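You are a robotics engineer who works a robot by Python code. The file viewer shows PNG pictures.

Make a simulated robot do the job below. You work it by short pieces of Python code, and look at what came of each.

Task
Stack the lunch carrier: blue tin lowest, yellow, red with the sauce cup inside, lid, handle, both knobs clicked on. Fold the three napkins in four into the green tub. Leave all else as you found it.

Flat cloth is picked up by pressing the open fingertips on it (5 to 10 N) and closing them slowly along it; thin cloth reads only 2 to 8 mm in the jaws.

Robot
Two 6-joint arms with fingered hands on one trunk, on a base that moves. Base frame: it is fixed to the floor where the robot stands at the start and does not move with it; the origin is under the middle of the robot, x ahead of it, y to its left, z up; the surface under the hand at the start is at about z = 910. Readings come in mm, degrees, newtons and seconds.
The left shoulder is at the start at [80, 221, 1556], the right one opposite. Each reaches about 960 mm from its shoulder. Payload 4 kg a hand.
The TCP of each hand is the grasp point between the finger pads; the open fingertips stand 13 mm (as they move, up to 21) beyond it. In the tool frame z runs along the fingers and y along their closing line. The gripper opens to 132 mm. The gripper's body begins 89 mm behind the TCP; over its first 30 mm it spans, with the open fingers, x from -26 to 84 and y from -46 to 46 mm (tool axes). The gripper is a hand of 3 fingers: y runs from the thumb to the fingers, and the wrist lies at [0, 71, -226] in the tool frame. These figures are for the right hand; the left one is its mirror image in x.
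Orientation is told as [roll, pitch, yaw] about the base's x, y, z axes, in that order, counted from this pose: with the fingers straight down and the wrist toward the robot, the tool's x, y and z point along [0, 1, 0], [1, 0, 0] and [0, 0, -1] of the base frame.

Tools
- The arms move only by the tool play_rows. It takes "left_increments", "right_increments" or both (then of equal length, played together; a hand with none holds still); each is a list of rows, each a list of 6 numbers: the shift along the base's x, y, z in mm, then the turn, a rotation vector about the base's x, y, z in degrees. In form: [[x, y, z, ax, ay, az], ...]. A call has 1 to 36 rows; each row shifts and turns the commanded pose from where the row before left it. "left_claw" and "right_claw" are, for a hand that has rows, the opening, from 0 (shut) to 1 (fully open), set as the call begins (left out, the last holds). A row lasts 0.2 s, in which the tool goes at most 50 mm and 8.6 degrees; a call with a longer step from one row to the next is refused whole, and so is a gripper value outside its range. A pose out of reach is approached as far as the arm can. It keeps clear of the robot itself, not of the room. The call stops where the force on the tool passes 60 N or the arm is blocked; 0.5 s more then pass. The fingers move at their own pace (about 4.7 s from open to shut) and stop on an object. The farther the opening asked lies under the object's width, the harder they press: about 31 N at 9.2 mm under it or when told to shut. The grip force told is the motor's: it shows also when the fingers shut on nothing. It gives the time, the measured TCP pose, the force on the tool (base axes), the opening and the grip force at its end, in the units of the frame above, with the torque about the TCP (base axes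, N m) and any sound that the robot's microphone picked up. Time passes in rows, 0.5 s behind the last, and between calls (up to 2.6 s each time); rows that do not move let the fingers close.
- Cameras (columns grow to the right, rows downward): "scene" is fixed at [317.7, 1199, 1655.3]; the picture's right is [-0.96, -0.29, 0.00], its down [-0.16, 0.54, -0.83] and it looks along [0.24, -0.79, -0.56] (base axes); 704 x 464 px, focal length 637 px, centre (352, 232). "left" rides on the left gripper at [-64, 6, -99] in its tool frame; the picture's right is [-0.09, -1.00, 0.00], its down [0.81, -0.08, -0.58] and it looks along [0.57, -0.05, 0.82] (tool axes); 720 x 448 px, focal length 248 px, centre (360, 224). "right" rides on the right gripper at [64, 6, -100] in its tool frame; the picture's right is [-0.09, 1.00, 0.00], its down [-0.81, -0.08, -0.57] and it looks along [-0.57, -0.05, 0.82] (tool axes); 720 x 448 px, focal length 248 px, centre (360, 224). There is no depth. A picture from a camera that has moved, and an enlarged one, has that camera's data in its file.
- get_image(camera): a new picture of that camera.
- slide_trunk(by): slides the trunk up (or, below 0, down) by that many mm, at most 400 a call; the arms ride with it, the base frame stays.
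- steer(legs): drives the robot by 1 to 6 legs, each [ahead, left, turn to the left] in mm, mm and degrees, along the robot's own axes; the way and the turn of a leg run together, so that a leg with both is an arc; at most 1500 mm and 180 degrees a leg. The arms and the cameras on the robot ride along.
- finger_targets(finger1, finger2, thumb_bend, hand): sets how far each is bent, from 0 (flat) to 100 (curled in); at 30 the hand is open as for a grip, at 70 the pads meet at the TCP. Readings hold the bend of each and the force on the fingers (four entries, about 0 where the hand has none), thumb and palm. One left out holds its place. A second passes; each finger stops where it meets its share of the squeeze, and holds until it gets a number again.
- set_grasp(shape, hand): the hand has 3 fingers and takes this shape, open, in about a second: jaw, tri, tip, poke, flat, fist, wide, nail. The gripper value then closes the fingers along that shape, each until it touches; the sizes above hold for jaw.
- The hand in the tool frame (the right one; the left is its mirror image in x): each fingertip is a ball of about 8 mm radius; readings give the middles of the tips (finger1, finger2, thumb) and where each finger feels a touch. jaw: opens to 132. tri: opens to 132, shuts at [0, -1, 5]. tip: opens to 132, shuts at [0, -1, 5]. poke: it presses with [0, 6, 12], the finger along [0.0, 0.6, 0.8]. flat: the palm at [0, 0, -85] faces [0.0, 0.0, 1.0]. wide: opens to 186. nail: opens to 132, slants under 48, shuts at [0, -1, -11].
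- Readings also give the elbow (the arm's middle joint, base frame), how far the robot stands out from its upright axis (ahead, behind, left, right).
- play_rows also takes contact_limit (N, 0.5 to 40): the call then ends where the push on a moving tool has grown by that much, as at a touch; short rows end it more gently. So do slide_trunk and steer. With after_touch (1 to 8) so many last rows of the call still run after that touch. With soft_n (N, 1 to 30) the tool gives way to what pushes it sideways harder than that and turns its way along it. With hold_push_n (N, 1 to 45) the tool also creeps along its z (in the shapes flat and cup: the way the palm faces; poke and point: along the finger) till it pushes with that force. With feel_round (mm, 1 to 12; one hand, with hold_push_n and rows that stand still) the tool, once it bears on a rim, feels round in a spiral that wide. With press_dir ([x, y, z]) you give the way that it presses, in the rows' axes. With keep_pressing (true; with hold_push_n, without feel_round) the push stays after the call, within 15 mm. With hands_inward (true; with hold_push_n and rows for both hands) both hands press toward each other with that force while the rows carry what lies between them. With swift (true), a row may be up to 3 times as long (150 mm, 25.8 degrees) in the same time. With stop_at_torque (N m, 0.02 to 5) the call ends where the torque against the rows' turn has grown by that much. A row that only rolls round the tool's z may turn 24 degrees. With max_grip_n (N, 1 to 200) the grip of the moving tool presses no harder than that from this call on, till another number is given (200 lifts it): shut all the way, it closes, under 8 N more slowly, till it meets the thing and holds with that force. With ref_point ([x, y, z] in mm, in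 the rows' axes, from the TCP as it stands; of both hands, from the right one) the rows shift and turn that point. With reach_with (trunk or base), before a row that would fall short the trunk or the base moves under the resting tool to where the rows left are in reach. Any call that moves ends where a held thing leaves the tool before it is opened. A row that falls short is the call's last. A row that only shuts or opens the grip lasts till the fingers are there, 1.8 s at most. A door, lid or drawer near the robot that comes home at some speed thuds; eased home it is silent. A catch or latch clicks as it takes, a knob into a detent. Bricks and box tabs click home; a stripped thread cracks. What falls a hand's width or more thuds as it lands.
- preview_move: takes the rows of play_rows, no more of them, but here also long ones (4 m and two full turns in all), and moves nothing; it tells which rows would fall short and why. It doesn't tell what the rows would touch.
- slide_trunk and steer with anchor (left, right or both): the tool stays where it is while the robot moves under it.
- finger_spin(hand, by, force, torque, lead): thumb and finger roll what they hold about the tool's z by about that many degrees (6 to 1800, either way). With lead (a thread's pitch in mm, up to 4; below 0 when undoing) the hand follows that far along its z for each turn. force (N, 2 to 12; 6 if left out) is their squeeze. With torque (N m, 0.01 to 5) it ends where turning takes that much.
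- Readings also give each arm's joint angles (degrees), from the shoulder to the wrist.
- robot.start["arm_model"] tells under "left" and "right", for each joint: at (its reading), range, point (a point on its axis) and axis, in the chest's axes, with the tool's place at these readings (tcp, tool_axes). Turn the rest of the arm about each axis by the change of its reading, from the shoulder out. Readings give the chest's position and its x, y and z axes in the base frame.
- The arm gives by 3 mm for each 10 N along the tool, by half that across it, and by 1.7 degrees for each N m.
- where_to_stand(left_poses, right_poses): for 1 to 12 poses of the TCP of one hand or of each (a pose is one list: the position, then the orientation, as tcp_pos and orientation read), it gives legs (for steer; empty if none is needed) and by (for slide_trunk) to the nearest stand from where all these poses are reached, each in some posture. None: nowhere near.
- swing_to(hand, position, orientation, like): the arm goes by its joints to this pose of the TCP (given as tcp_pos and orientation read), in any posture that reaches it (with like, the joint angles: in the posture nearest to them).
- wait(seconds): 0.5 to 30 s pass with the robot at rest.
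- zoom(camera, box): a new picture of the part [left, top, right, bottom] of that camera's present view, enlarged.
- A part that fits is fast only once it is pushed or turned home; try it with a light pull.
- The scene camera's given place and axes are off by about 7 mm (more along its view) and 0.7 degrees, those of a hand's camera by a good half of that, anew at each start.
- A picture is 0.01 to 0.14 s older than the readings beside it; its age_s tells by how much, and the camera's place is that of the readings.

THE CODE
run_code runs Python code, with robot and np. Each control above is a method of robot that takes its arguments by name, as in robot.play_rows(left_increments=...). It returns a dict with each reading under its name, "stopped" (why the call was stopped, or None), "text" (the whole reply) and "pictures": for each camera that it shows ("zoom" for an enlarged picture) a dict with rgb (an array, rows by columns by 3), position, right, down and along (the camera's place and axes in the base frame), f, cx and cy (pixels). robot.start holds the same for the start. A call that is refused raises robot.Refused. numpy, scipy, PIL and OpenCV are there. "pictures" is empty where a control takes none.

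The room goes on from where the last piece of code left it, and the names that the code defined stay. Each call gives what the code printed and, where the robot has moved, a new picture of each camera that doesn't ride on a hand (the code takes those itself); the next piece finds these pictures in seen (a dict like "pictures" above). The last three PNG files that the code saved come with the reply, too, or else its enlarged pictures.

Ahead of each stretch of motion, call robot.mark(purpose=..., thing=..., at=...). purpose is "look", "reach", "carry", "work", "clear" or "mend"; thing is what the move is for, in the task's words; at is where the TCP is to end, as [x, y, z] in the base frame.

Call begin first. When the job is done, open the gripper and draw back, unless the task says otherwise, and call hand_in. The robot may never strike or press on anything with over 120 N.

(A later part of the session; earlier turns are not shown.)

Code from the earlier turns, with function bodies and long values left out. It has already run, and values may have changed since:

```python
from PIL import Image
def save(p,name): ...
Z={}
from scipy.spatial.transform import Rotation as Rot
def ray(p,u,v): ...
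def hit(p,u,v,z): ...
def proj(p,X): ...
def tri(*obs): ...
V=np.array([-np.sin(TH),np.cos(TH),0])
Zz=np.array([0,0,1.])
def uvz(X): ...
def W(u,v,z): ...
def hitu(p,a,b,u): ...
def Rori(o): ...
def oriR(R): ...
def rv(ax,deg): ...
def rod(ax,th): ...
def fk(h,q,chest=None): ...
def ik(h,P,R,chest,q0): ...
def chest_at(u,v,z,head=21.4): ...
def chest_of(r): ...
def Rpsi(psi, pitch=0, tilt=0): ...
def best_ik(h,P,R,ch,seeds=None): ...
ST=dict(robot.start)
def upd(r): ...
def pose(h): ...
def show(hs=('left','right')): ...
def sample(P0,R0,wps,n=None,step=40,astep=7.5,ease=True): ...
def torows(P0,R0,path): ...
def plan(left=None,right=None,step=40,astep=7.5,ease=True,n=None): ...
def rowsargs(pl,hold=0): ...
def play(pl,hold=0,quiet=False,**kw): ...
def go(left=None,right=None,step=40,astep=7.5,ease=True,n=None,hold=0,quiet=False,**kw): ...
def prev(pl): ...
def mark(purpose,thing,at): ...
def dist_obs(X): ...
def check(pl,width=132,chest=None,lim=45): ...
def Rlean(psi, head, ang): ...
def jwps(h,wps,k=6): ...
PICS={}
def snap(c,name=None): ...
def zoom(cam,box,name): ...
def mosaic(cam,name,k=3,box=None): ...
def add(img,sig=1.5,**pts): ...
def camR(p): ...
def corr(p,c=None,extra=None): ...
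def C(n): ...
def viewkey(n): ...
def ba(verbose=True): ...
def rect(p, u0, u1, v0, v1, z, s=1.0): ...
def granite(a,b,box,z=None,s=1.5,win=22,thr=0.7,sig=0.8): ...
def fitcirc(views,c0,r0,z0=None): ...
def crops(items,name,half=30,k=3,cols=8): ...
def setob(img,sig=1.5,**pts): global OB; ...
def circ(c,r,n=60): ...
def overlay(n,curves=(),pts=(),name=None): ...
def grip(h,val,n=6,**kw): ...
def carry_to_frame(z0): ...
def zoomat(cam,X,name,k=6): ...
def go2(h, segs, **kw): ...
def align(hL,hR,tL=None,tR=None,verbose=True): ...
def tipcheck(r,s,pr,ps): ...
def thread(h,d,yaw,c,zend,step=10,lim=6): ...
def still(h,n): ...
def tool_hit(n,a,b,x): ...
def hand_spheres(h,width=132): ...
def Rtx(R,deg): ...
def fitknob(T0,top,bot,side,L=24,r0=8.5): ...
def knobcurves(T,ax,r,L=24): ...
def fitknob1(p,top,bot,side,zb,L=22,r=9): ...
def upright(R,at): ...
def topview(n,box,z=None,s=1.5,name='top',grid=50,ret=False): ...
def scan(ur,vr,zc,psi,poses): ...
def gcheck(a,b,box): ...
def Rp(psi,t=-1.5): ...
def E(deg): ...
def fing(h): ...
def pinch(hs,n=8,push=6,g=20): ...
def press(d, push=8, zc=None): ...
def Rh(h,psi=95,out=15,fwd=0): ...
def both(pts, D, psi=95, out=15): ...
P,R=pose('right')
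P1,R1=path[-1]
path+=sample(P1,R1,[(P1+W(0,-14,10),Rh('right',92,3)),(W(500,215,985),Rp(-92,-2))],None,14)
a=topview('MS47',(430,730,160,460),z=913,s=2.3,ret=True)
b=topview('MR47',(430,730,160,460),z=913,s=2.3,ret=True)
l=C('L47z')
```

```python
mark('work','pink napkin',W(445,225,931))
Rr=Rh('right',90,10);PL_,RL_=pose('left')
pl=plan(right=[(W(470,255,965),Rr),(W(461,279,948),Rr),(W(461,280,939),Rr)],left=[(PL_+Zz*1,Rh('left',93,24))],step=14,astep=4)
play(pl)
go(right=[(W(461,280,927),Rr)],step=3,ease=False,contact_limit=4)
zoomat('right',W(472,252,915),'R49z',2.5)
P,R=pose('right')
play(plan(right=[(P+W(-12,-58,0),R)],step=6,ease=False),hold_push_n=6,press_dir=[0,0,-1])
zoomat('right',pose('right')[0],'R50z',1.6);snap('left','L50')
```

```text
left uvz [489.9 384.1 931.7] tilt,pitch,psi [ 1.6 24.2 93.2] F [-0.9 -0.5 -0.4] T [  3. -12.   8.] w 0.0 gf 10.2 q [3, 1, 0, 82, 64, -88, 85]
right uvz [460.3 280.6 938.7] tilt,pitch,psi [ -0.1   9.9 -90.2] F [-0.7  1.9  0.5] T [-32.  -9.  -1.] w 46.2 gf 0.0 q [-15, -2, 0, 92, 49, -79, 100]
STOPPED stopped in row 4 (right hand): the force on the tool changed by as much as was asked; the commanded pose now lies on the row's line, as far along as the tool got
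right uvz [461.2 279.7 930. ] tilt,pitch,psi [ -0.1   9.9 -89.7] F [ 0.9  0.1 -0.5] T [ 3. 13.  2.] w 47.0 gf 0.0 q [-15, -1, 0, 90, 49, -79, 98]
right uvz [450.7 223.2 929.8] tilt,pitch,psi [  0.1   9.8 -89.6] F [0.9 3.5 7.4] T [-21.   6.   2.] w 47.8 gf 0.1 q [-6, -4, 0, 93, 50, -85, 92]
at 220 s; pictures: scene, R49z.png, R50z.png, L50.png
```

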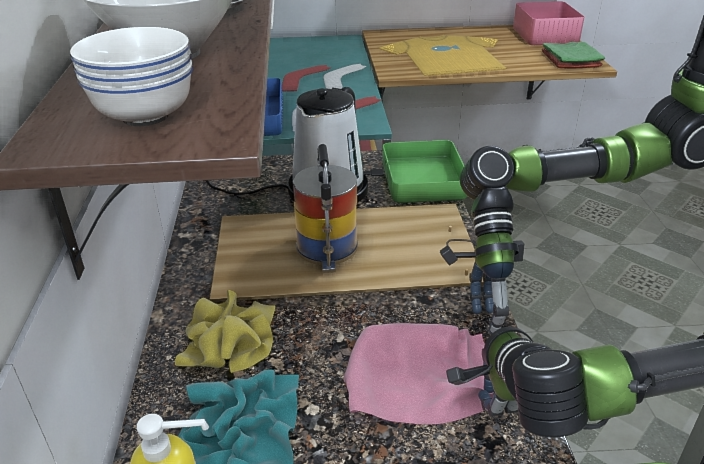

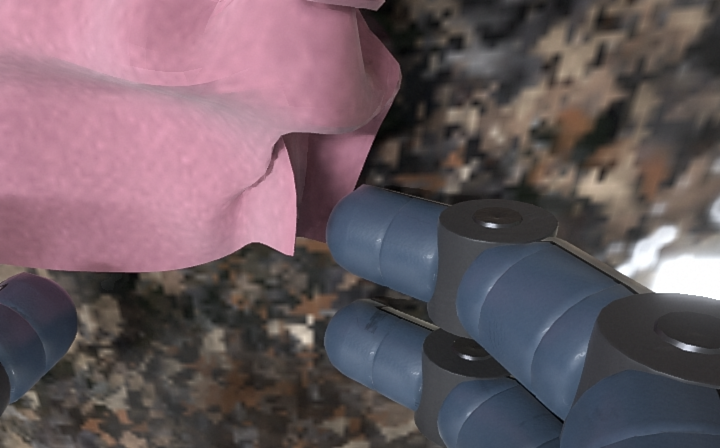

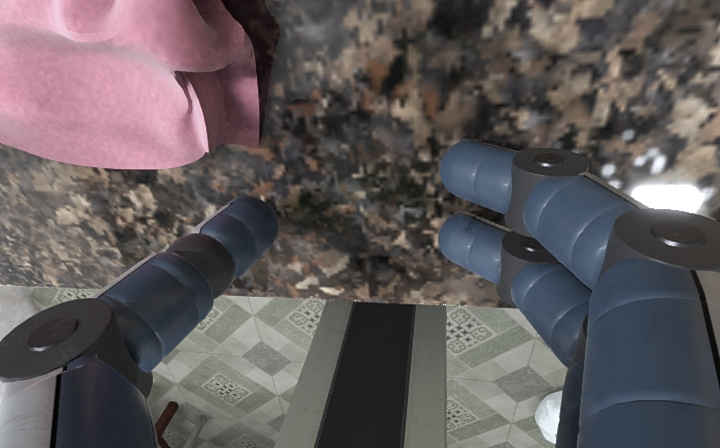

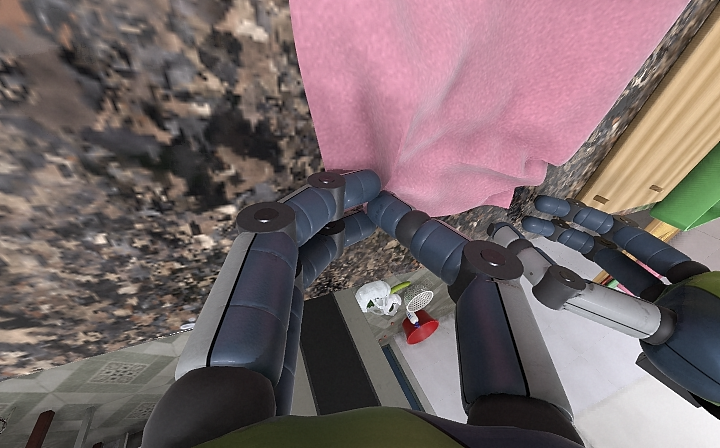

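```python
zoomat('left',W(480,262,915),'L51z',5);zoomat('right',W(485,262,915),'R51z',3.5)
print([uvz(hit(C('R50z'),a,b,913)) for a,b in[(260,147),(208,152),(258,80),(192,72)]])
print(uvz(hit(C('R49z'),360,185,913)),uvz(hit(C('R49z'),296,237,913)))
```

```text
[array([467.9, 255.8, 913. ]), array([466.7, 273.9, 913. ]), array([487.2, 251.6, 913. ]), array([490.3, 270.8, 913. ])]
[478.7 252.4 913. ] [468.8 263.9 913. ]
at 220 s; pictures: L51z.png, R51z.png
```

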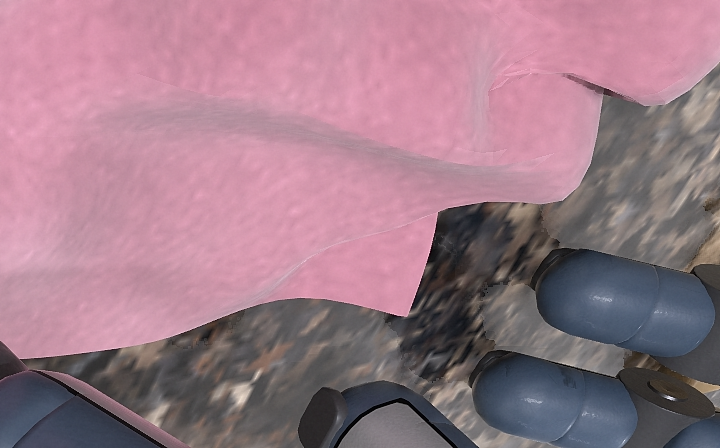

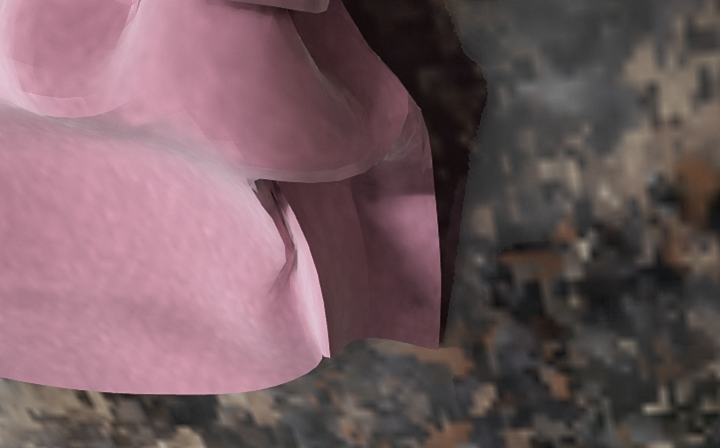

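```python
x,e=tri((C('L51z'),405,317),(C('R51z'),329,357));print('lip',uvz(x),e)
Rr=Rh('right',90,10,-7)
tipoff=Rr@np.array(ST['right_fingertips'][0]);print(uvz(tipoff))
mark('mend','pink napkin',W(477,263,921)-tipoff)
go(right=[(W(470,215,926)-tipoff,Rr),(W(476,245,928)-tipoff,Rr),(W(477,263,925.5)-tipoff,Rr)],step=10)
zoomat('right',W(478,262,915),'R52z',2.5)
P,R=pose('right')
go(right=[(P-Zz*8,R)],step=2,ease=False,contact_limit=4)
print('tip',uvz(pose('right')[0]+tipoff))
zoomat('right',W(478,262,915),'R53z',2.5)
```

```text
lip [472.5 263.7 928.9] [0.3 0.3]
[ 11.  -31.1 -11.8]
right uvz [465.4 292.9 934. ] tilt,pitch,psi [ -7.1  10.2 -91.4] F [ 0.8 -0.2  0.2] T [1. 8. 2.] w 47.5 gf 0.0 q [-15, 4, 0, 85, 50, -82, 104]
STOPPED stopped in row 5 (right hand): the force on the tool changed by as much as was asked; the commanded pose now lies on the row's line, as far along as the tool got
right uvz [464.8 292.8 931.5] tilt,pitch,psi [ -7.   10.1 -91.4] F [-0.3  0.4  1.3] T [-4.  1.  1.] w 47.2 gf 0.1 q [-15, 3, 0, 85, 50, -82, 103]
tip [475.8 261.7 919.7]
at 224 s; pictures: scene, R52z.png, R53z.png
```

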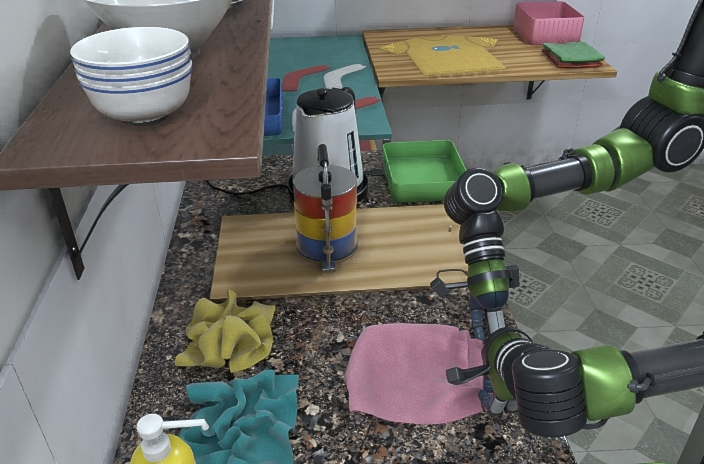

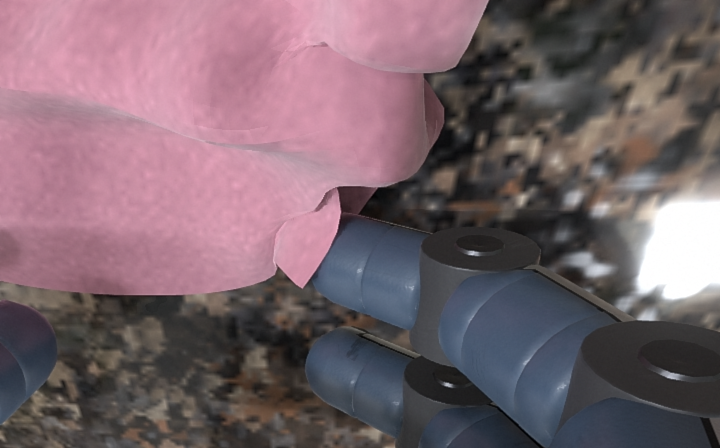

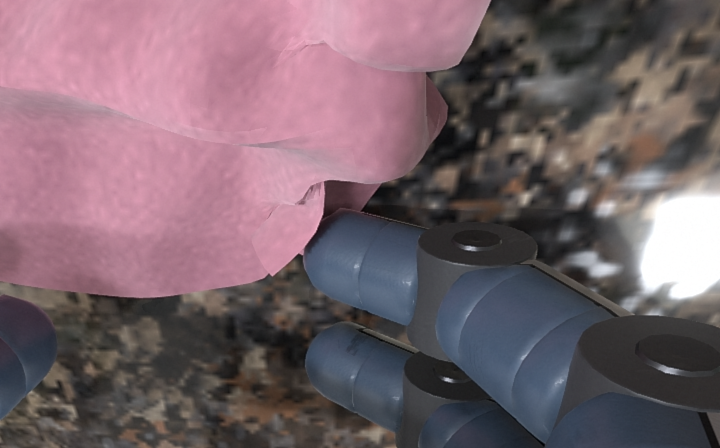

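```python
print(proj(C('R53z'),W(475.8,261.7,912)),[uvz(hit(C('R53z'),a,b,912.5)) for a,b in[(378,185),(358,212)]])
```

```text
[359.9 226.6] [array([483.9, 259.2, 912.5]), array([479. , 262.2, 912.5])]
at 224 s; pictures: none, as the robot has not moved
```

```python
P,R=pose('right')
Rr=Rh('right',91,5,0)
path=sample(P,R,[(W(470,280,932),Rh('right',91,8,-3)),(W(471,269,929.5),Rr)],9,ease=False);path+=[path[-1]]*2
play({'right':path},right_claw=0,max_grip_n=10);fing('right')
zoomat('right',pose('right')[0]-Zz*10,'R54z',2.5)
P,R=pose('right');PL_,RL_=pose('left')
go(right=[(P+Zz*12,R),(W(485,262,975),Rh('right',92,10))],left=[(PL_+Zz*12,RL_),(W(490,383,975),Rh('left',93,15))],step=9);fing('right')
zoomat('right',pose('right')[0]-Zz*20,'R55z',1.8);snap('left','L55')
```

```text
right uvz [471.  269.2 929.3] tilt,pitch,psi [ -0.2   5.1 -91. ] F [-0.6 -0.1 -0.4] T [ 2. -5. -1.] w 0.0 gf 9.9 q [-15, 0, 0, 90, 44, -79, 101]
right ff [0.0, 0.0, 0.1, 0.1, 0.1, 0.0] tips [[12.6, 2.4, 6.3], [-11.8, 1.8, 4.8], [-0.3, -3.9, 3.9]] touch [[16.1, 30.7, 14.0], None, None]
left uvz [490.  383.1 975.3] tilt,pitch,psi [ 0.7 15.  93. ] F [-0.3 -0.5 -0.6] T [ 4. -5.  2.] w 0.0 gf 10.6 q [-1, 0, 0, 95, 55, -89, 97]
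right uvz [484.6 262.  974.2] tilt,pitch,psi [ -0.4  10.  -91.9] F [-0.2  0.3 -0.8] T [-1. -1. -4.] w 0.0 gf 3.1 q [-11, 1, 0, 95, 49, -84, 103]
right ff [0.0, 0.0, 0.0, 0.1, 0.0, 0.0] tips [[12.3, 4.6, 4.5], [-12.2, 4.7, 5.5], [0.1, -4.7, 4.0]] touch [[16.1, 30.7, 14.0], None, None]
at 229 s; pictures: scene, R54z.png, R55z.png, L55.png
```

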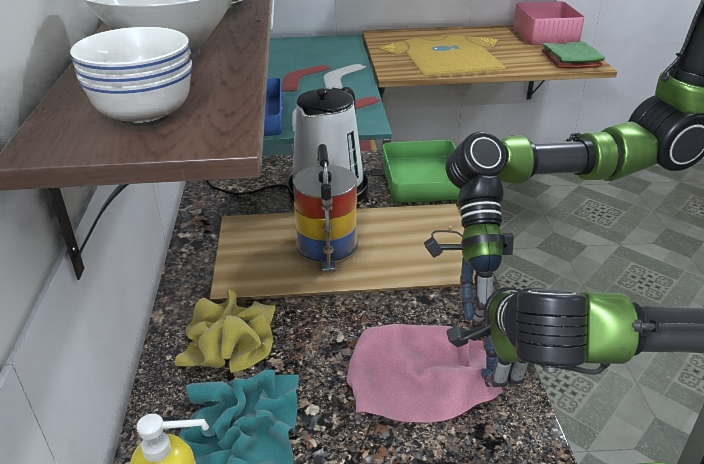

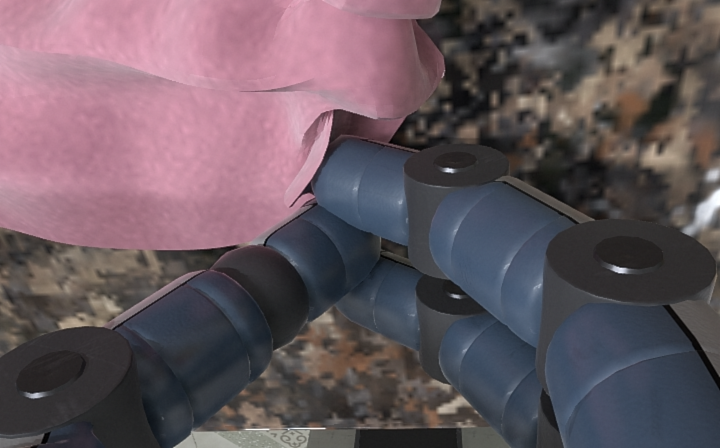

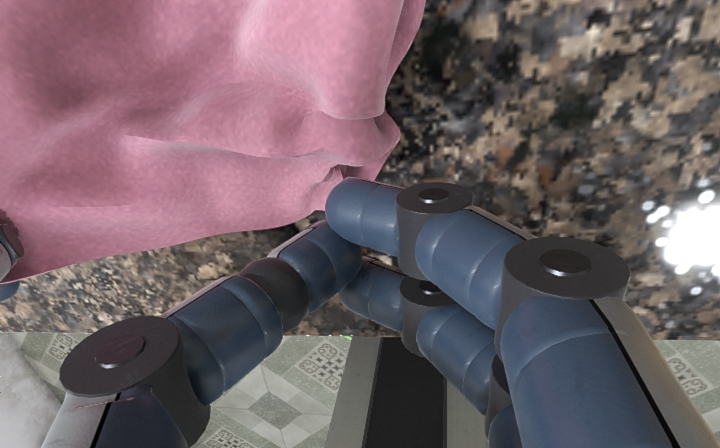

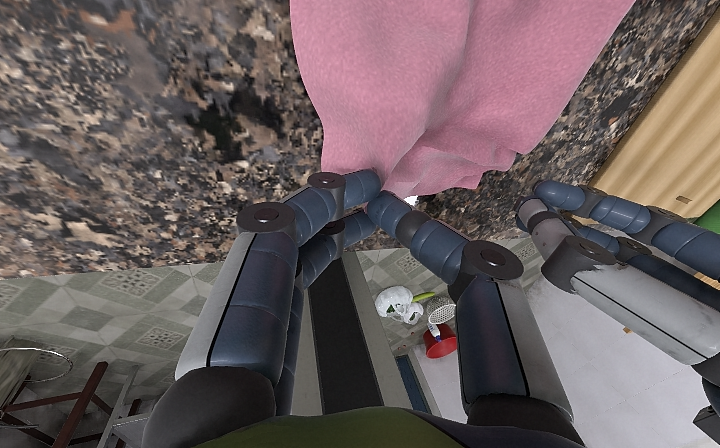

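```python
zoomat('left',W(485,275,918),'L56z',6);zoomat('right',W(490,270,918),'R56z',5)
```

```text
at 232 s; pictures: L56z.png, R56z.png
```

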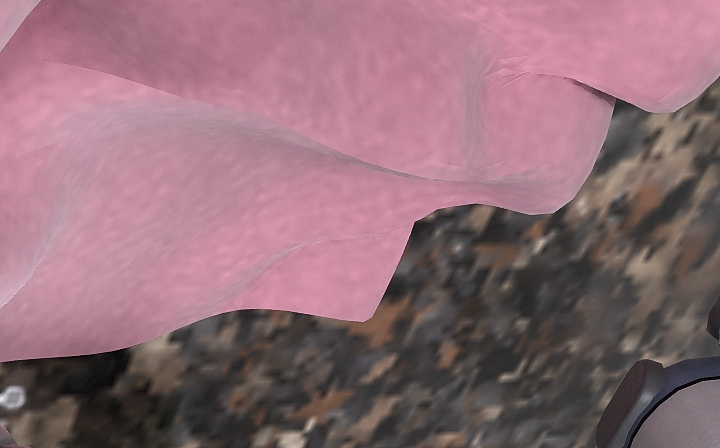

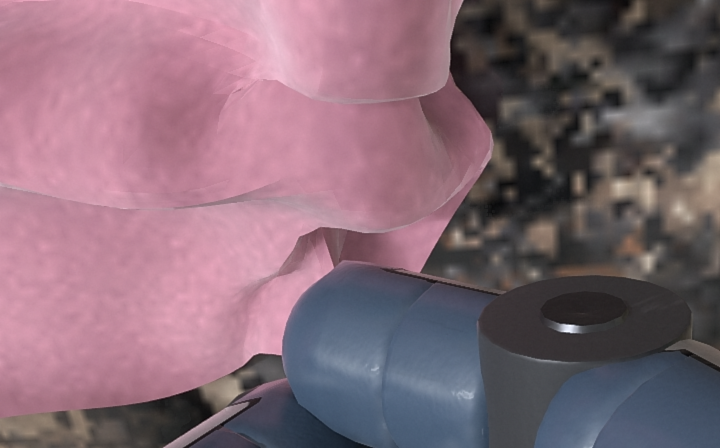

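```python
r_=C('R56z');l=C('L56z')
print('flap edge',[uvz(hit(r_,a,b,912.5)) for a,b in[(422,273),(445,225)]],'near edge',[uvz(hit(r_,a,b,920)) for a,b in[(255,354),(150,400)]])
print('lip',[uvz(hit(l,370,320,z)) for z in(924,928,932)],'bump',tri((l,245,310),(r_,255,354)),uvz(tri((l,245,310),(r_,255,354))[0]))
print('wave tip',uvz(tri((l,555,210),(r_,440,210))[0]),'lip root',uvz(tri((l,413,222),(r_,335,232))[0]))
```

```text
flap edge [array([480.7, 263.5, 912.5]), array([487. , 259.8, 912.5])] near edge [array([473.6, 286.2, 920. ]), array([467.3, 302.8, 920. ])]
lip [array([473.8, 272.4, 924. ]), array([475.9, 276.5, 928. ]), array([478.1, 280.5, 932. ])] bump (array([334.6, 439.6, 917. ]), array([0.3, 0.3])) [471.9 287.2 917. ]
wave tip [494.1 257.8 930.2] lip root [489.4 272.2 923.1]
at 232 s; pictures: none, as the robot has not moved
```

```python
Rr=Rh('right',90,12,-7)
tipoff=Rr@np.array([12,31,5.])
mark('mend','pink napkin',W(479,273,922)-tipoff)
PL_,RL_=pose('left')
go(right=[(W(482,262,958)-tipoff,Rr),(W(479,272,950)-tipoff,Rr),(W(479,272.5,938)-tipoff,Rr)],left=[(W(488,390,945),Rh('left',93,24))],step=8,astep=2,hold=1,right_claw=0.35)
P,R=pose('right')
go(right=[(P-Zz*20,R)],step=3.5,ease=False,contact_limit=4)
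print('tip',uvz(pose('right')[0]+pose('right')[1]@np.array(ST['right_fingertips'][0])));fing('right')
zoomat('right',W(480,272,915),'R57z',2.5);zoomat('left',W(480,272,915),'L57z',4)
```

```text
left uvz [488.1 389.2 945. ] tilt,pitch,psi [ 1.7 23.9 93.4] F [-0.9 -0.5 -0.3] T [  5. -13.  11.] w 0.0 gf 9.5 q [4, 1, 0, 85, 64, -89, 87]
right uvz [468.8 301.9 951. ] tilt,pitch,psi [ -7.   11.9 -91.5] F [ 0.2  0.  -0.3] T [1. 4. 1.] w 46.8 gf 0.0 q [-16, 4, 0, 87, 52, -83, 105]
STOPPED stopped in row 6 (right hand): the force on the tool changed by as much as was asked; the commanded pose now lies on the row's line, as far along as the tool got
right uvz [468.8 301.7 932.8] tilt,pitch,psi [ -6.8  11.7 -91.5] F [-1.2 -0.2  3.7] T [-16. -13.  -6.] w 46.5 gf 0.2 q [-16, 4, 0, 84, 52, -81, 103]
tip [479.3 272.2 920.5]
right ff [0.0, 0.1, 0.1, 0.1, 0.1, 0.1] tips [[11.9, 31.1, 4.7], [-12.2, 31.5, 4.9], [0.8, -31.8, 4.9]] touch [[16.1, 30.7, 14.0], None, None]
at 236 s; pictures: scene, R57z.png, L57z.png
```

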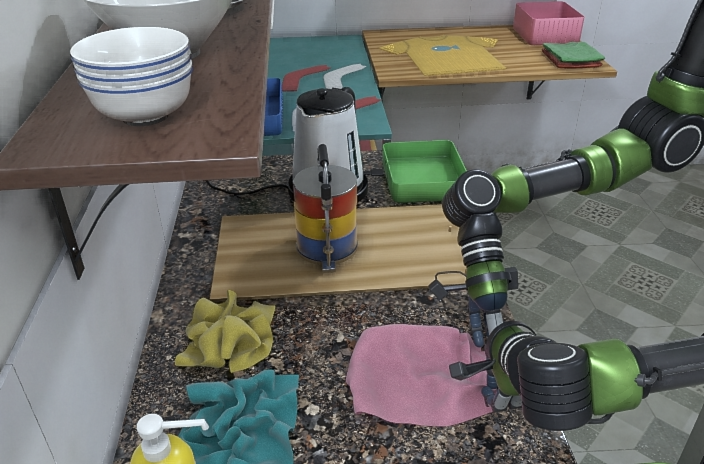

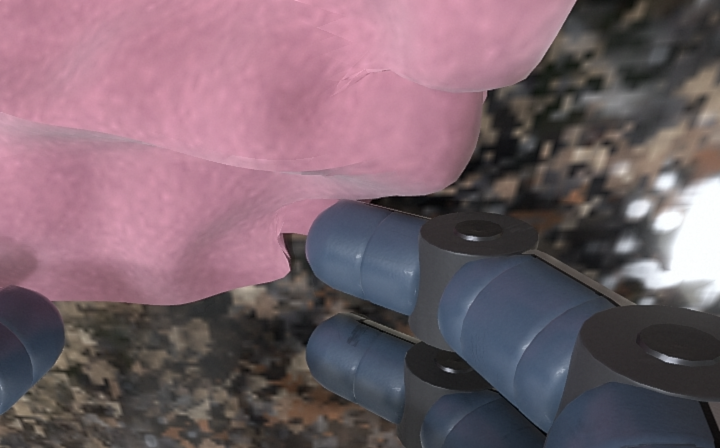

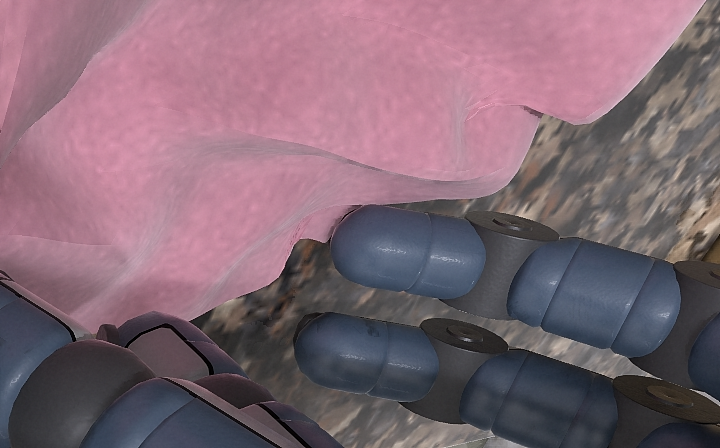

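```python
upd(robot.play_rows(right_increments=[[0]*6]*3,hold_push_n=5,press_dir=[0,0,-1],keep_pressing=True));show(['right'])
P,R=pose('left')
go(left=[(W(488,445,936),Rh('left',93,15))],step=5,ease=False,contact_limit=3.5);show(['right']);fing('left')
zoomat('right',W(485,285,915),'R58z',1.7);snap('left','L58')
```

```text
right uvz [469.  302.  932.8] tilt,pitch,psi [ -6.8  11.7 -91.5] F [-1.3 -0.7  6.2] T [-23.  -9.  -7.] w 46.2 gf 0.1 q [-16, 4, 0, 83, 52, -81, 103]
left uvz [487.9 444.9 935.6] tilt,pitch,psi [ 0.6 15.  93. ] F [0.3 0.2 0.4] T [ 1.  3. -2.] w 0.0 gf 10.4 q [8, 0, 0, 88, 55, -93, 86]
right uvz [469.2 302.  932. ] tilt,pitch,psi [ -6.7  11.7 -91.4] F [-0.  -0.9  4.2] T [ -2. -19.  -5.] w 47.0 gf 0.2 q [-16, 4, 0, 83, 52, -81, 102]
left ff [0.1, 0.0, 0.0, 0.1, 0.0, 0.0] tips [[-12.0, 3.0, 3.8], [12.2, 1.7, 4.7], [0.9, -7.7, 3.5]] touch [[-8.2, 10.4, 3.9], [7.4, 9.1, 3.9], [-0.4, -3.9, 4.2]]
at 240 s; pictures: scene, R58z.png, L58.png
```

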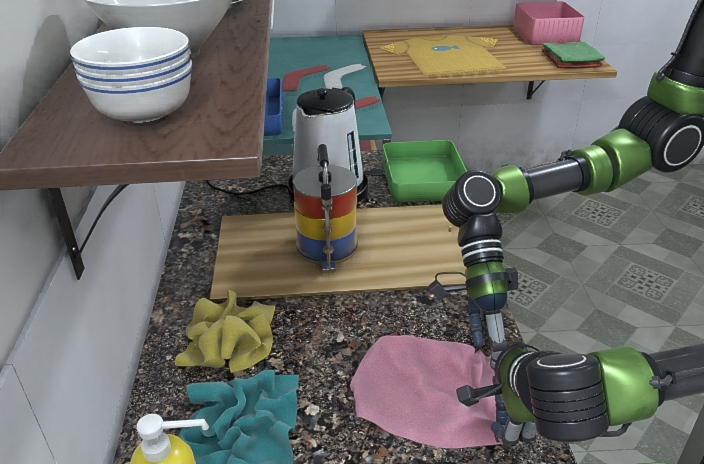

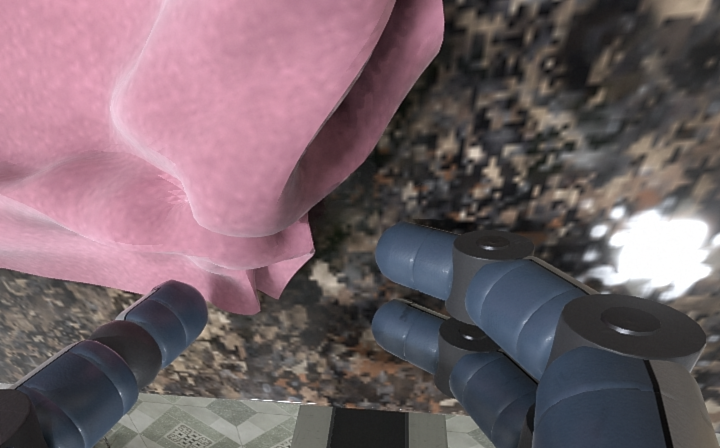

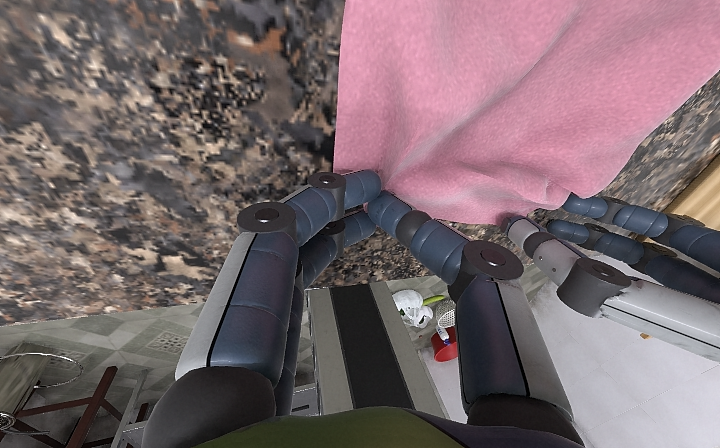

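```python
mark('mend','pink napkin',W(520,390,1215))
PR,RR_=pose('right')
pl=plan(left=[(W(495,435,1000),Rh('left',95,14,3)),(W(520,400,1120),Rh('left',100,12,12)),(W(530,390,1215),Rh('left',105,12,20))],
        right=[(PR+W(0,-15,22),RR_),(W(490,200,1000),Rh('right',100,15,0)),(W(520,180,1040),Rh('right',120,20,0))],step=22,astep=5)
check(pl,20);t=robot.preview_move(**rowsargs(pl))['text'];print(t.split('\n')[0])
if 'every row' in t:
    play(pl,hold=2,right_claw=0.26)
    snap('right','R59');snap('left','L59');zoomat('scene',W(530,370,1070),'S59z',1.8)
```

```text
left 15 rows; joint margin 18 err 0.0 q [-3, 5, 0, 129, 48, -94, 122] {'counter': (17, 0, 0)}
right 15 rows; joint margin 25 err 0.0 q [5, 1, 0, 102, 55, -83, 122] {'counter': (10, 0, 5)}
every row is in reach
left uvz [ 530.   389.4 1215.3] tilt,pitch,psi [-16.9  16.1 100.6] F [-0.7  0.4 -0.4] T [ -5. -10.   1.] w 0.0 gf 9.5 q [-3, 4, 0, 130, 48, -94, 122]
right uvz [ 519.1  179.  1037.7] tilt,pitch,psi [ -10.6   17.3 -121.7] F [-0.9 -0.7 -1.1] T [ 16. -14. -13.] w 34.8 gf 0.2 q [5, 1, 0, 103, 55, -83, 122]
at 245 s; pictures: scene, R59.png, L59.png, S59z.png
```

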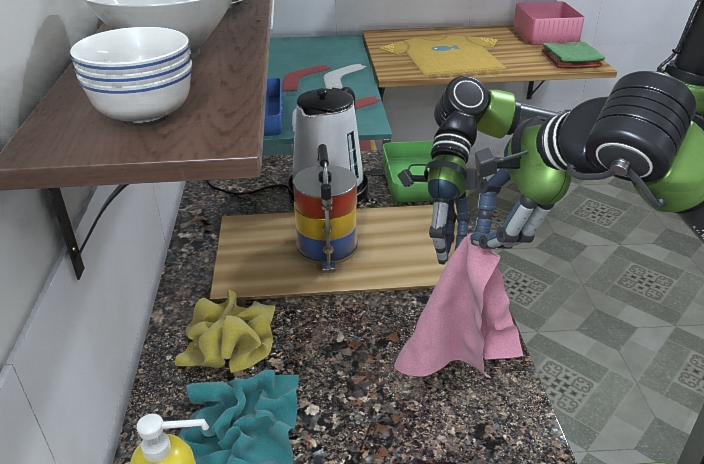

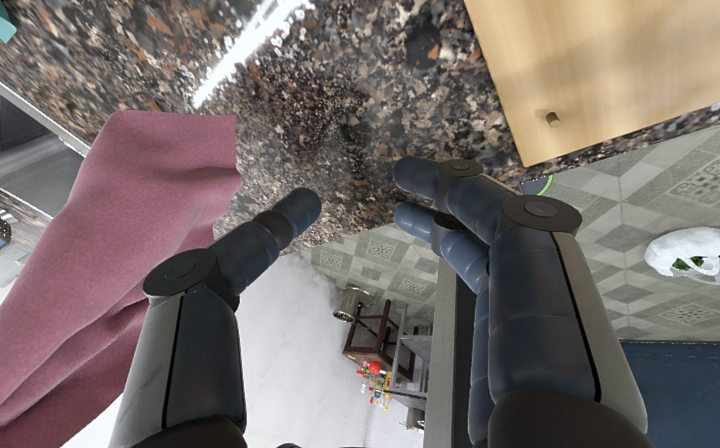

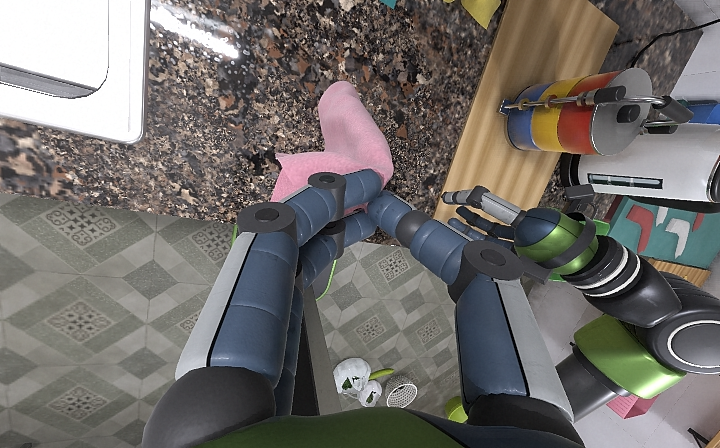

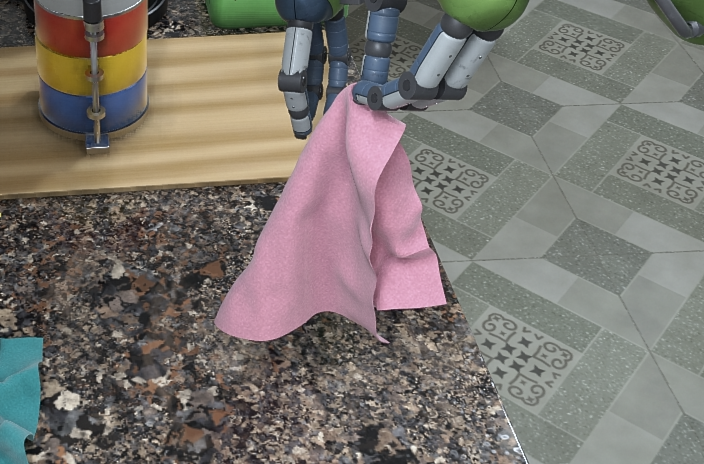

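```python
zoom('left',[230,120,410,240],'L59z');PICS['L59z']=Z['L59z']
zoom('right',[0,90,300,448],'R59z');PICS['R59z']=Z['R59z']
s=C('S59z');PLh=pose('left')[0]
for v in (340,370,400,430,460):
    o,d=ray(s,445,304);X=o+d*(v-o@V)/(d@V);print(uvz(X),np.linalg.norm(X-PLh).round(),proj(C('L59z'),X),proj(C('R59z'),X))
x,e=tri((s,388,342),(C('L59'),274,155));print('far-left',uvz(x),e,np.linalg.norm(x-PLh))
```

```text
[434.4 340.  955.9] 281.0 [386. 401.] [397.5 198. ]
[448.1 370.  987.6] 243.0 [333.3 383.5] [353.7 221.1]
[ 461.9  400.  1019.3] 208.0 [266.2 361.3] [307.1 245.7]
[ 475.6  430.  1051. ] 178.0 [177.8 331.9] [257.3 271.9]
[ 489.4  460.  1082.8] 156.0 [ 55.7 291.4] [204. 300.]
far-left [ 523.7  438.3 1026.9] [7. 7.] 194.7599070079079
at 246 s; pictures: L59z.png, R59z.png
```

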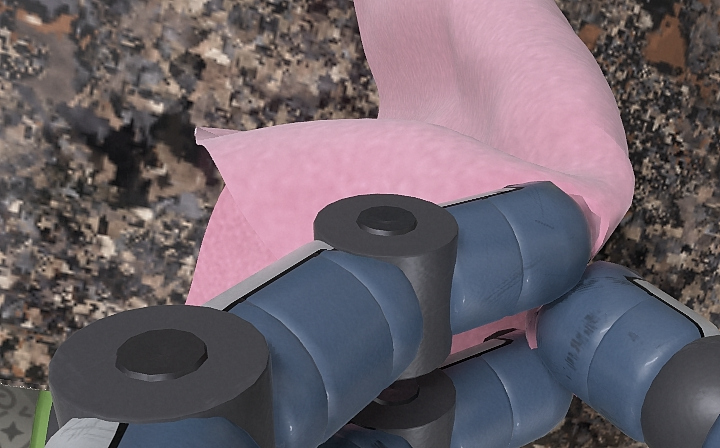

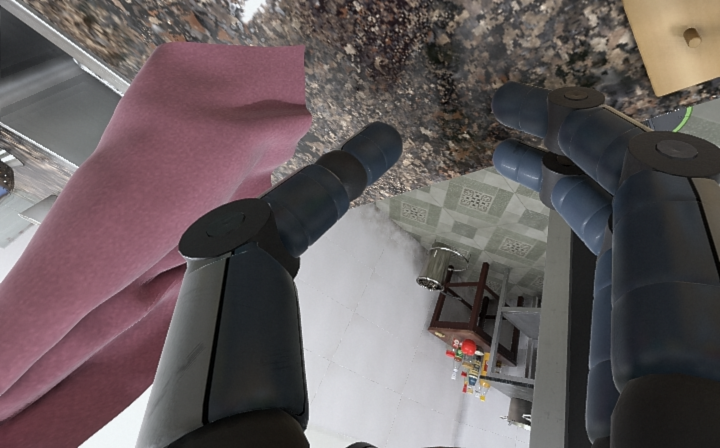

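```python
mark('reach','pink napkin',W(475,365,1055))
P,R=pose('left')
pl=plan(left=[(W(590,330,1215),R)],right=[(W(465,250,1045),Rh('right',100,12,22)),(W(462,330,1052),Rh('right',92,4,35)),(W(472,365,1055),Rh('right',90,0,38))],step=20,astep=5)
check(pl,40);t=robot.preview_move(**rowsargs(pl))['text'];print(t.split('\n')[0])
if 'every row' in t:
    play(pl,hold=4,right_claw=0.35)
    snap('right','R60');zoomat('left',W(530,370,1050),'L60z',3);zoomat('scene',W(540,350,1070),'S60z',2.5)
```

```text
left 14 rows; joint margin 18 err 0.0 q [-10, 13, 0, 118, 43, -88, 124] {}
right 14 rows; joint margin 28 err 0.0 q [-43, -9, 0, 113, 12, -53, 115] {}
every row is in reach
left uvz [ 589.5  329.9 1215.3] tilt,pitch,psi [-16.9  16.2 100.6] F [-1.  -0.  -0.8] T [ -5. -14.   5.] w 0.0 gf 10.7 q [-11, 13, 0, 118, 43, -88, 124]
right uvz [ 472.9  365.2 1055.4] tilt,pitch,psi [ 38.    0.2 -90. ] F [-2.7  1.2 -0.8] T [-13. -37. -20.] w 46.0 gf 0.1 q [-43, -10, 0, 114, 12, -52, 116]
at 251 s; pictures: scene, R60.png, L60z.png, S60z.png
```

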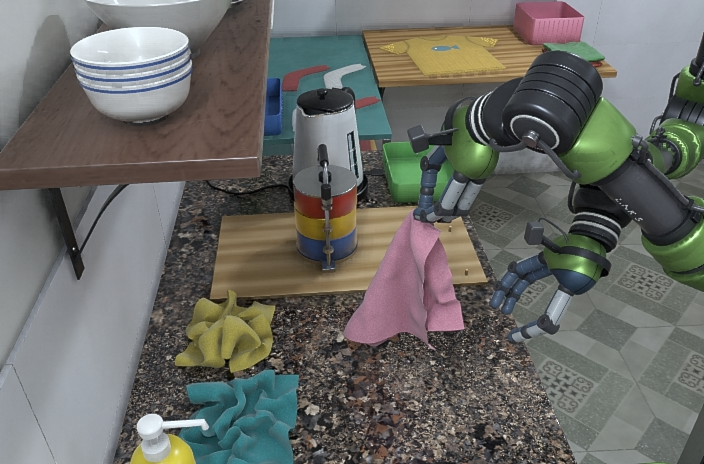

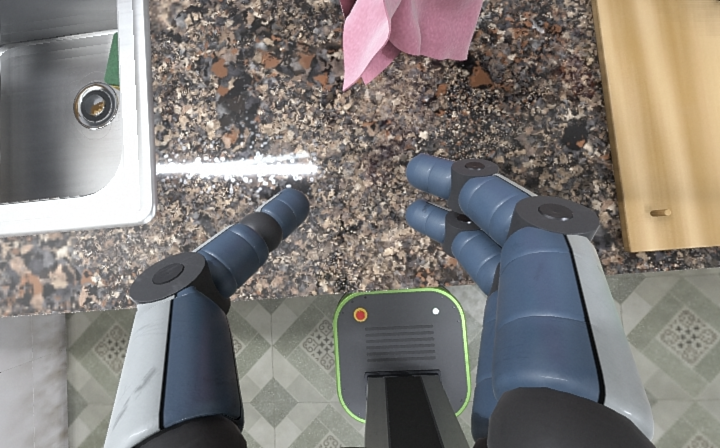

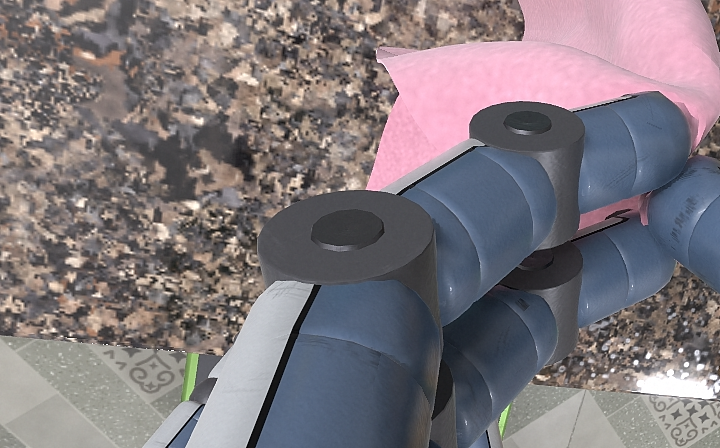

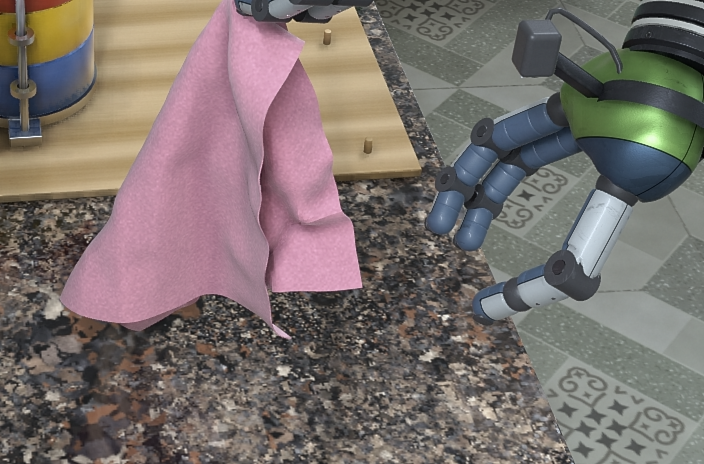

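```python
zoom('right',[290,0,470,112],'R60z');PICS['R60z']=Z['R60z']
s=C('S60z');r_=C('R60')
for a,b in[(344,90),(365,86)]:
    x,e=tri((s,361,288),(r_,a,b));print(uvz(x),e)
def epi(p,q,a,b,vs):
    o,d=ray(p,a,b)
    for v in vs:
        X=o+d*(v-o@V)/(d@V);print('  ',uvz(X),proj(q,X))
print('corner');epi(s,C('R60z'),361,288,(340,355,370))
print('bottom edge');epi(s,C('R60z'),310,290,(325,340,355,370))
print('top edge');epi(s,C('R60z'),352,222,(340,355,370))
```

```text
[ 536.2  368.2 1043.9] [1.1 1.1]
[ 536.7  359.4 1039. ] [2.6 2.6]
corner
   [ 528.3  340.  1017.7] [427.3 482.2]
   [ 533.   355.  1032.1] [326.  413.3]
   [ 537.7  370.  1046.6] [203.3 329.8]
bottom edge
   [ 553.8  325.  1004.3] [497.5 361. ]
   [ 557.8  340.  1018.7] [411.7 292.1]
   [ 561.9  355.  1033.1] [309.6 210. ]
   [ 565.9  370.  1047.6] [185.9 110.6]
top edge
   [ 537.9  340.  1068. ] [461.3 169.8]
   [ 542.4  355.  1081.3] [309.5  30.3]
   [ 546.9  370.  1094.6] [ 110.6 -152.4]
at 252 s; pictures: R60z.png
```

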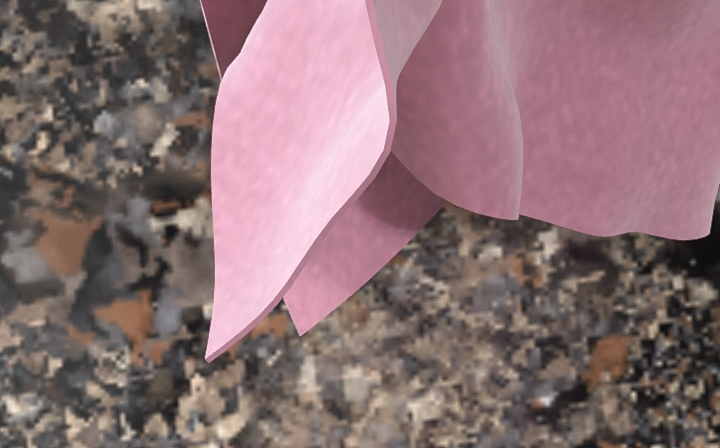

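```python
Rr=Rh('right',90,18,38);G=W(555,359.5,1057)-Rr[:,2]*5
mark('reach','pink napkin',G)
pl=plan(right=[(G+W(-35,0,0),Rr),(G,Rr)],step=14,astep=4);check(pl,46)
play(pl)
zoomat('right',G,'R61z',2);
grip('right',0,5,max_grip_n=10);fing('right')
zoomat('right',G,'R62z',2);zoomat('scene',W(560,350,1080),'S62z',2.5)
```

```text
right 9 rows; joint margin 33 err 0.0 q [-23, -3, 0, 103, 51, -57, 80] {}
right uvz [ 551.9  358.  1060.5] tilt,pitch,psi [ 39.2  14.1 -78.6] F [-3.5  2.2 -0.7] T [-21. -41. -46.] w 46.2 gf 0.1 q [-23, -3, 0, 104, 51, -58, 80]
right uvz [ 551.7  358.1 1060.4] tilt,pitch,psi [ 39.2  14.1 -78.6] F [-3.3  2.3 -0.7] T [-22. -39. -46.] w 0.0 gf 9.9 q [-23, -3, 0, 104, 51, -58, 80]
right ff [0.1, 0.0, 0.0, 0.0, 0.1, 0.0] tips [[11.7, 5.8, 7.2], [-11.7, 6.9, 7.1], [0.6, -5.5, 5.4]] touch [[15.7, 31.3, 14.5], None, None]
at 259 s; pictures: scene, R61z.png, R62z.png, S62z.png
```

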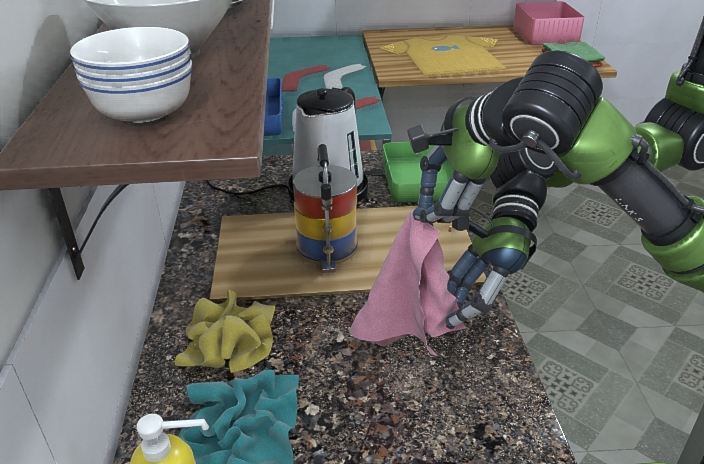

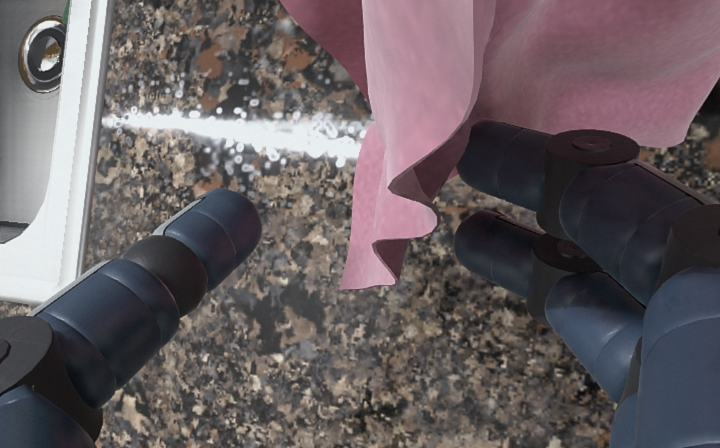

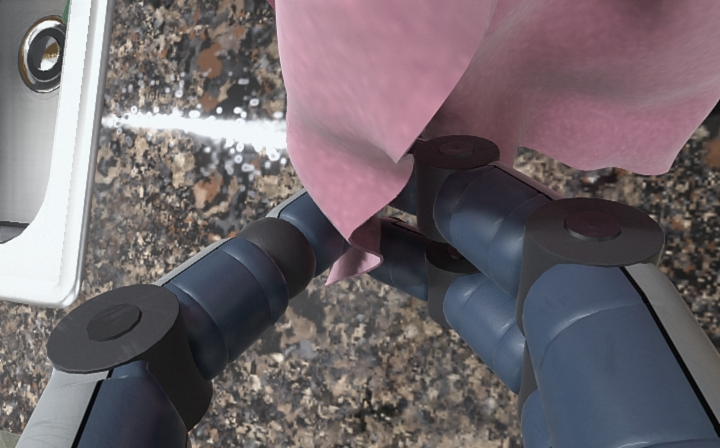

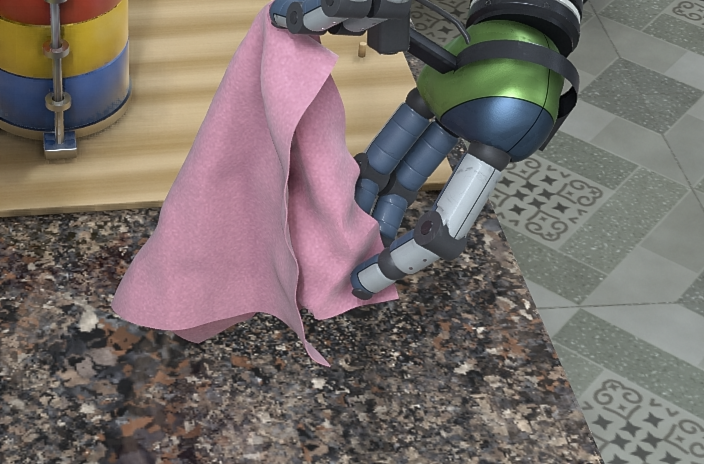

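```python
PL_,RL_=pose('left');PR,RR_=pose('right')
mid0=(PL_+PR)/2;d0=(PL_-PR)/np.linalg.norm(PL_-PR);mid1=W(590,335,1175)
from scipy.spatial.transform import Slerp
def slerp(A,B,t): return Slerp([0,1],Rot.from_matrix([A,B]))(t).as_matrix()
RLe=Rh('left',95,10,17);RRe=Rh('right',80,8,24)
L_=[];R_=[]
for t in (0.25,0.5,0.75,1):
    a=np.arccos(d0@V);d=(np.sin((1-t)*a)*d0+np.sin(t*a)*V)/np.sin(a);D=158-6*t
    m=mid0+(mid1-mid0)*t
    L_.append((m+d*D/2,slerp(RL_,RLe,t)));R_.append((m-d*D/2,slerp(RR_,RRe,t)))
pl=plan(left=L_,right=R_,step=14,astep=4);check(pl,2)
def handgap(pl):
    n=len(pl['left']);best=1e9
    for (P1,R1),(P2,R2) in zip(pl['left'],pl['right']):
        A=[(P1+R1@np.array(c,float),r) for c,r in hand_spheres('left',ST['left_grip_width'])];B=[(P2+R2@np.array(c,float),r) for c,r in hand_spheres('right',ST['right_grip_width'])]
        best=min(best,min(np.linalg.norm(a-b)-r1-r2 for a,r1 in A for b,r2 in B))
    return round(best)
print('gap',handgap(pl))
t=robot.preview_move(**rowsargs(pl))['text'];print(t.split('\n')[0])
if 'every row' in t and handgap(pl)>5:
    mark('work','pink napkin',R_[-1][0])
    play(pl,hold=3);fing('left');fing('right')
    snap('left','L63');snap('right','R63');zoomat('scene',W(590,335,1080),'S63z',2)
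```

```text
left 14 rows; joint margin 16 err 0.0 q [0, 13, 0, 113, 50, -99, 108] {}
right 14 rows; joint margin 17 err 0.0 q [-11, 13, 0, 112, 44, -98, 97] {}
gap 17
every row is in reach
left uvz [ 590.   411.2 1174.4] tilt,pitch,psi [-16.1  10.9  92. ] F [-1.   0.7  0.3] T [ -7. -11.   1.] w 0.0 gf 10.1 q [0, 12, 0, 114, 50, -99, 109]
right uvz [ 590.1  259.4 1174.7] tilt,pitch,psi [ 25.2   3.1 -77.9] F [-2.4  1.5 -0.8] T [-18. -33. -20.] w 0.0 gf 9.6 q [-11, 13, 0, 114, 44, -98, 98]
left ff [0.0, 0.1, 0.1, 0.1, 0.0, 0.1] tips [[-12.6, 1.4, 3.9], [12.2, 1.7, 4.7], [0.9, -7.7, 3.5]] touch [[-8.2, 10.4, 3.9], [7.4, 9.1, 3.9], [-0.4, -3.9, 4.2]]
right ff [0.0, 0.0, 0.0, 0.0, 0.1, 0.0] tips [[11.7, 5.8, 7.2], [-11.7, 6.9, 7.1], [0.6, -5.5, 5.4]] touch [[15.7, 31.3, 14.5], None, None]
at 266 s; pictures: scene, L63.png, R63.png, S63z.png
```

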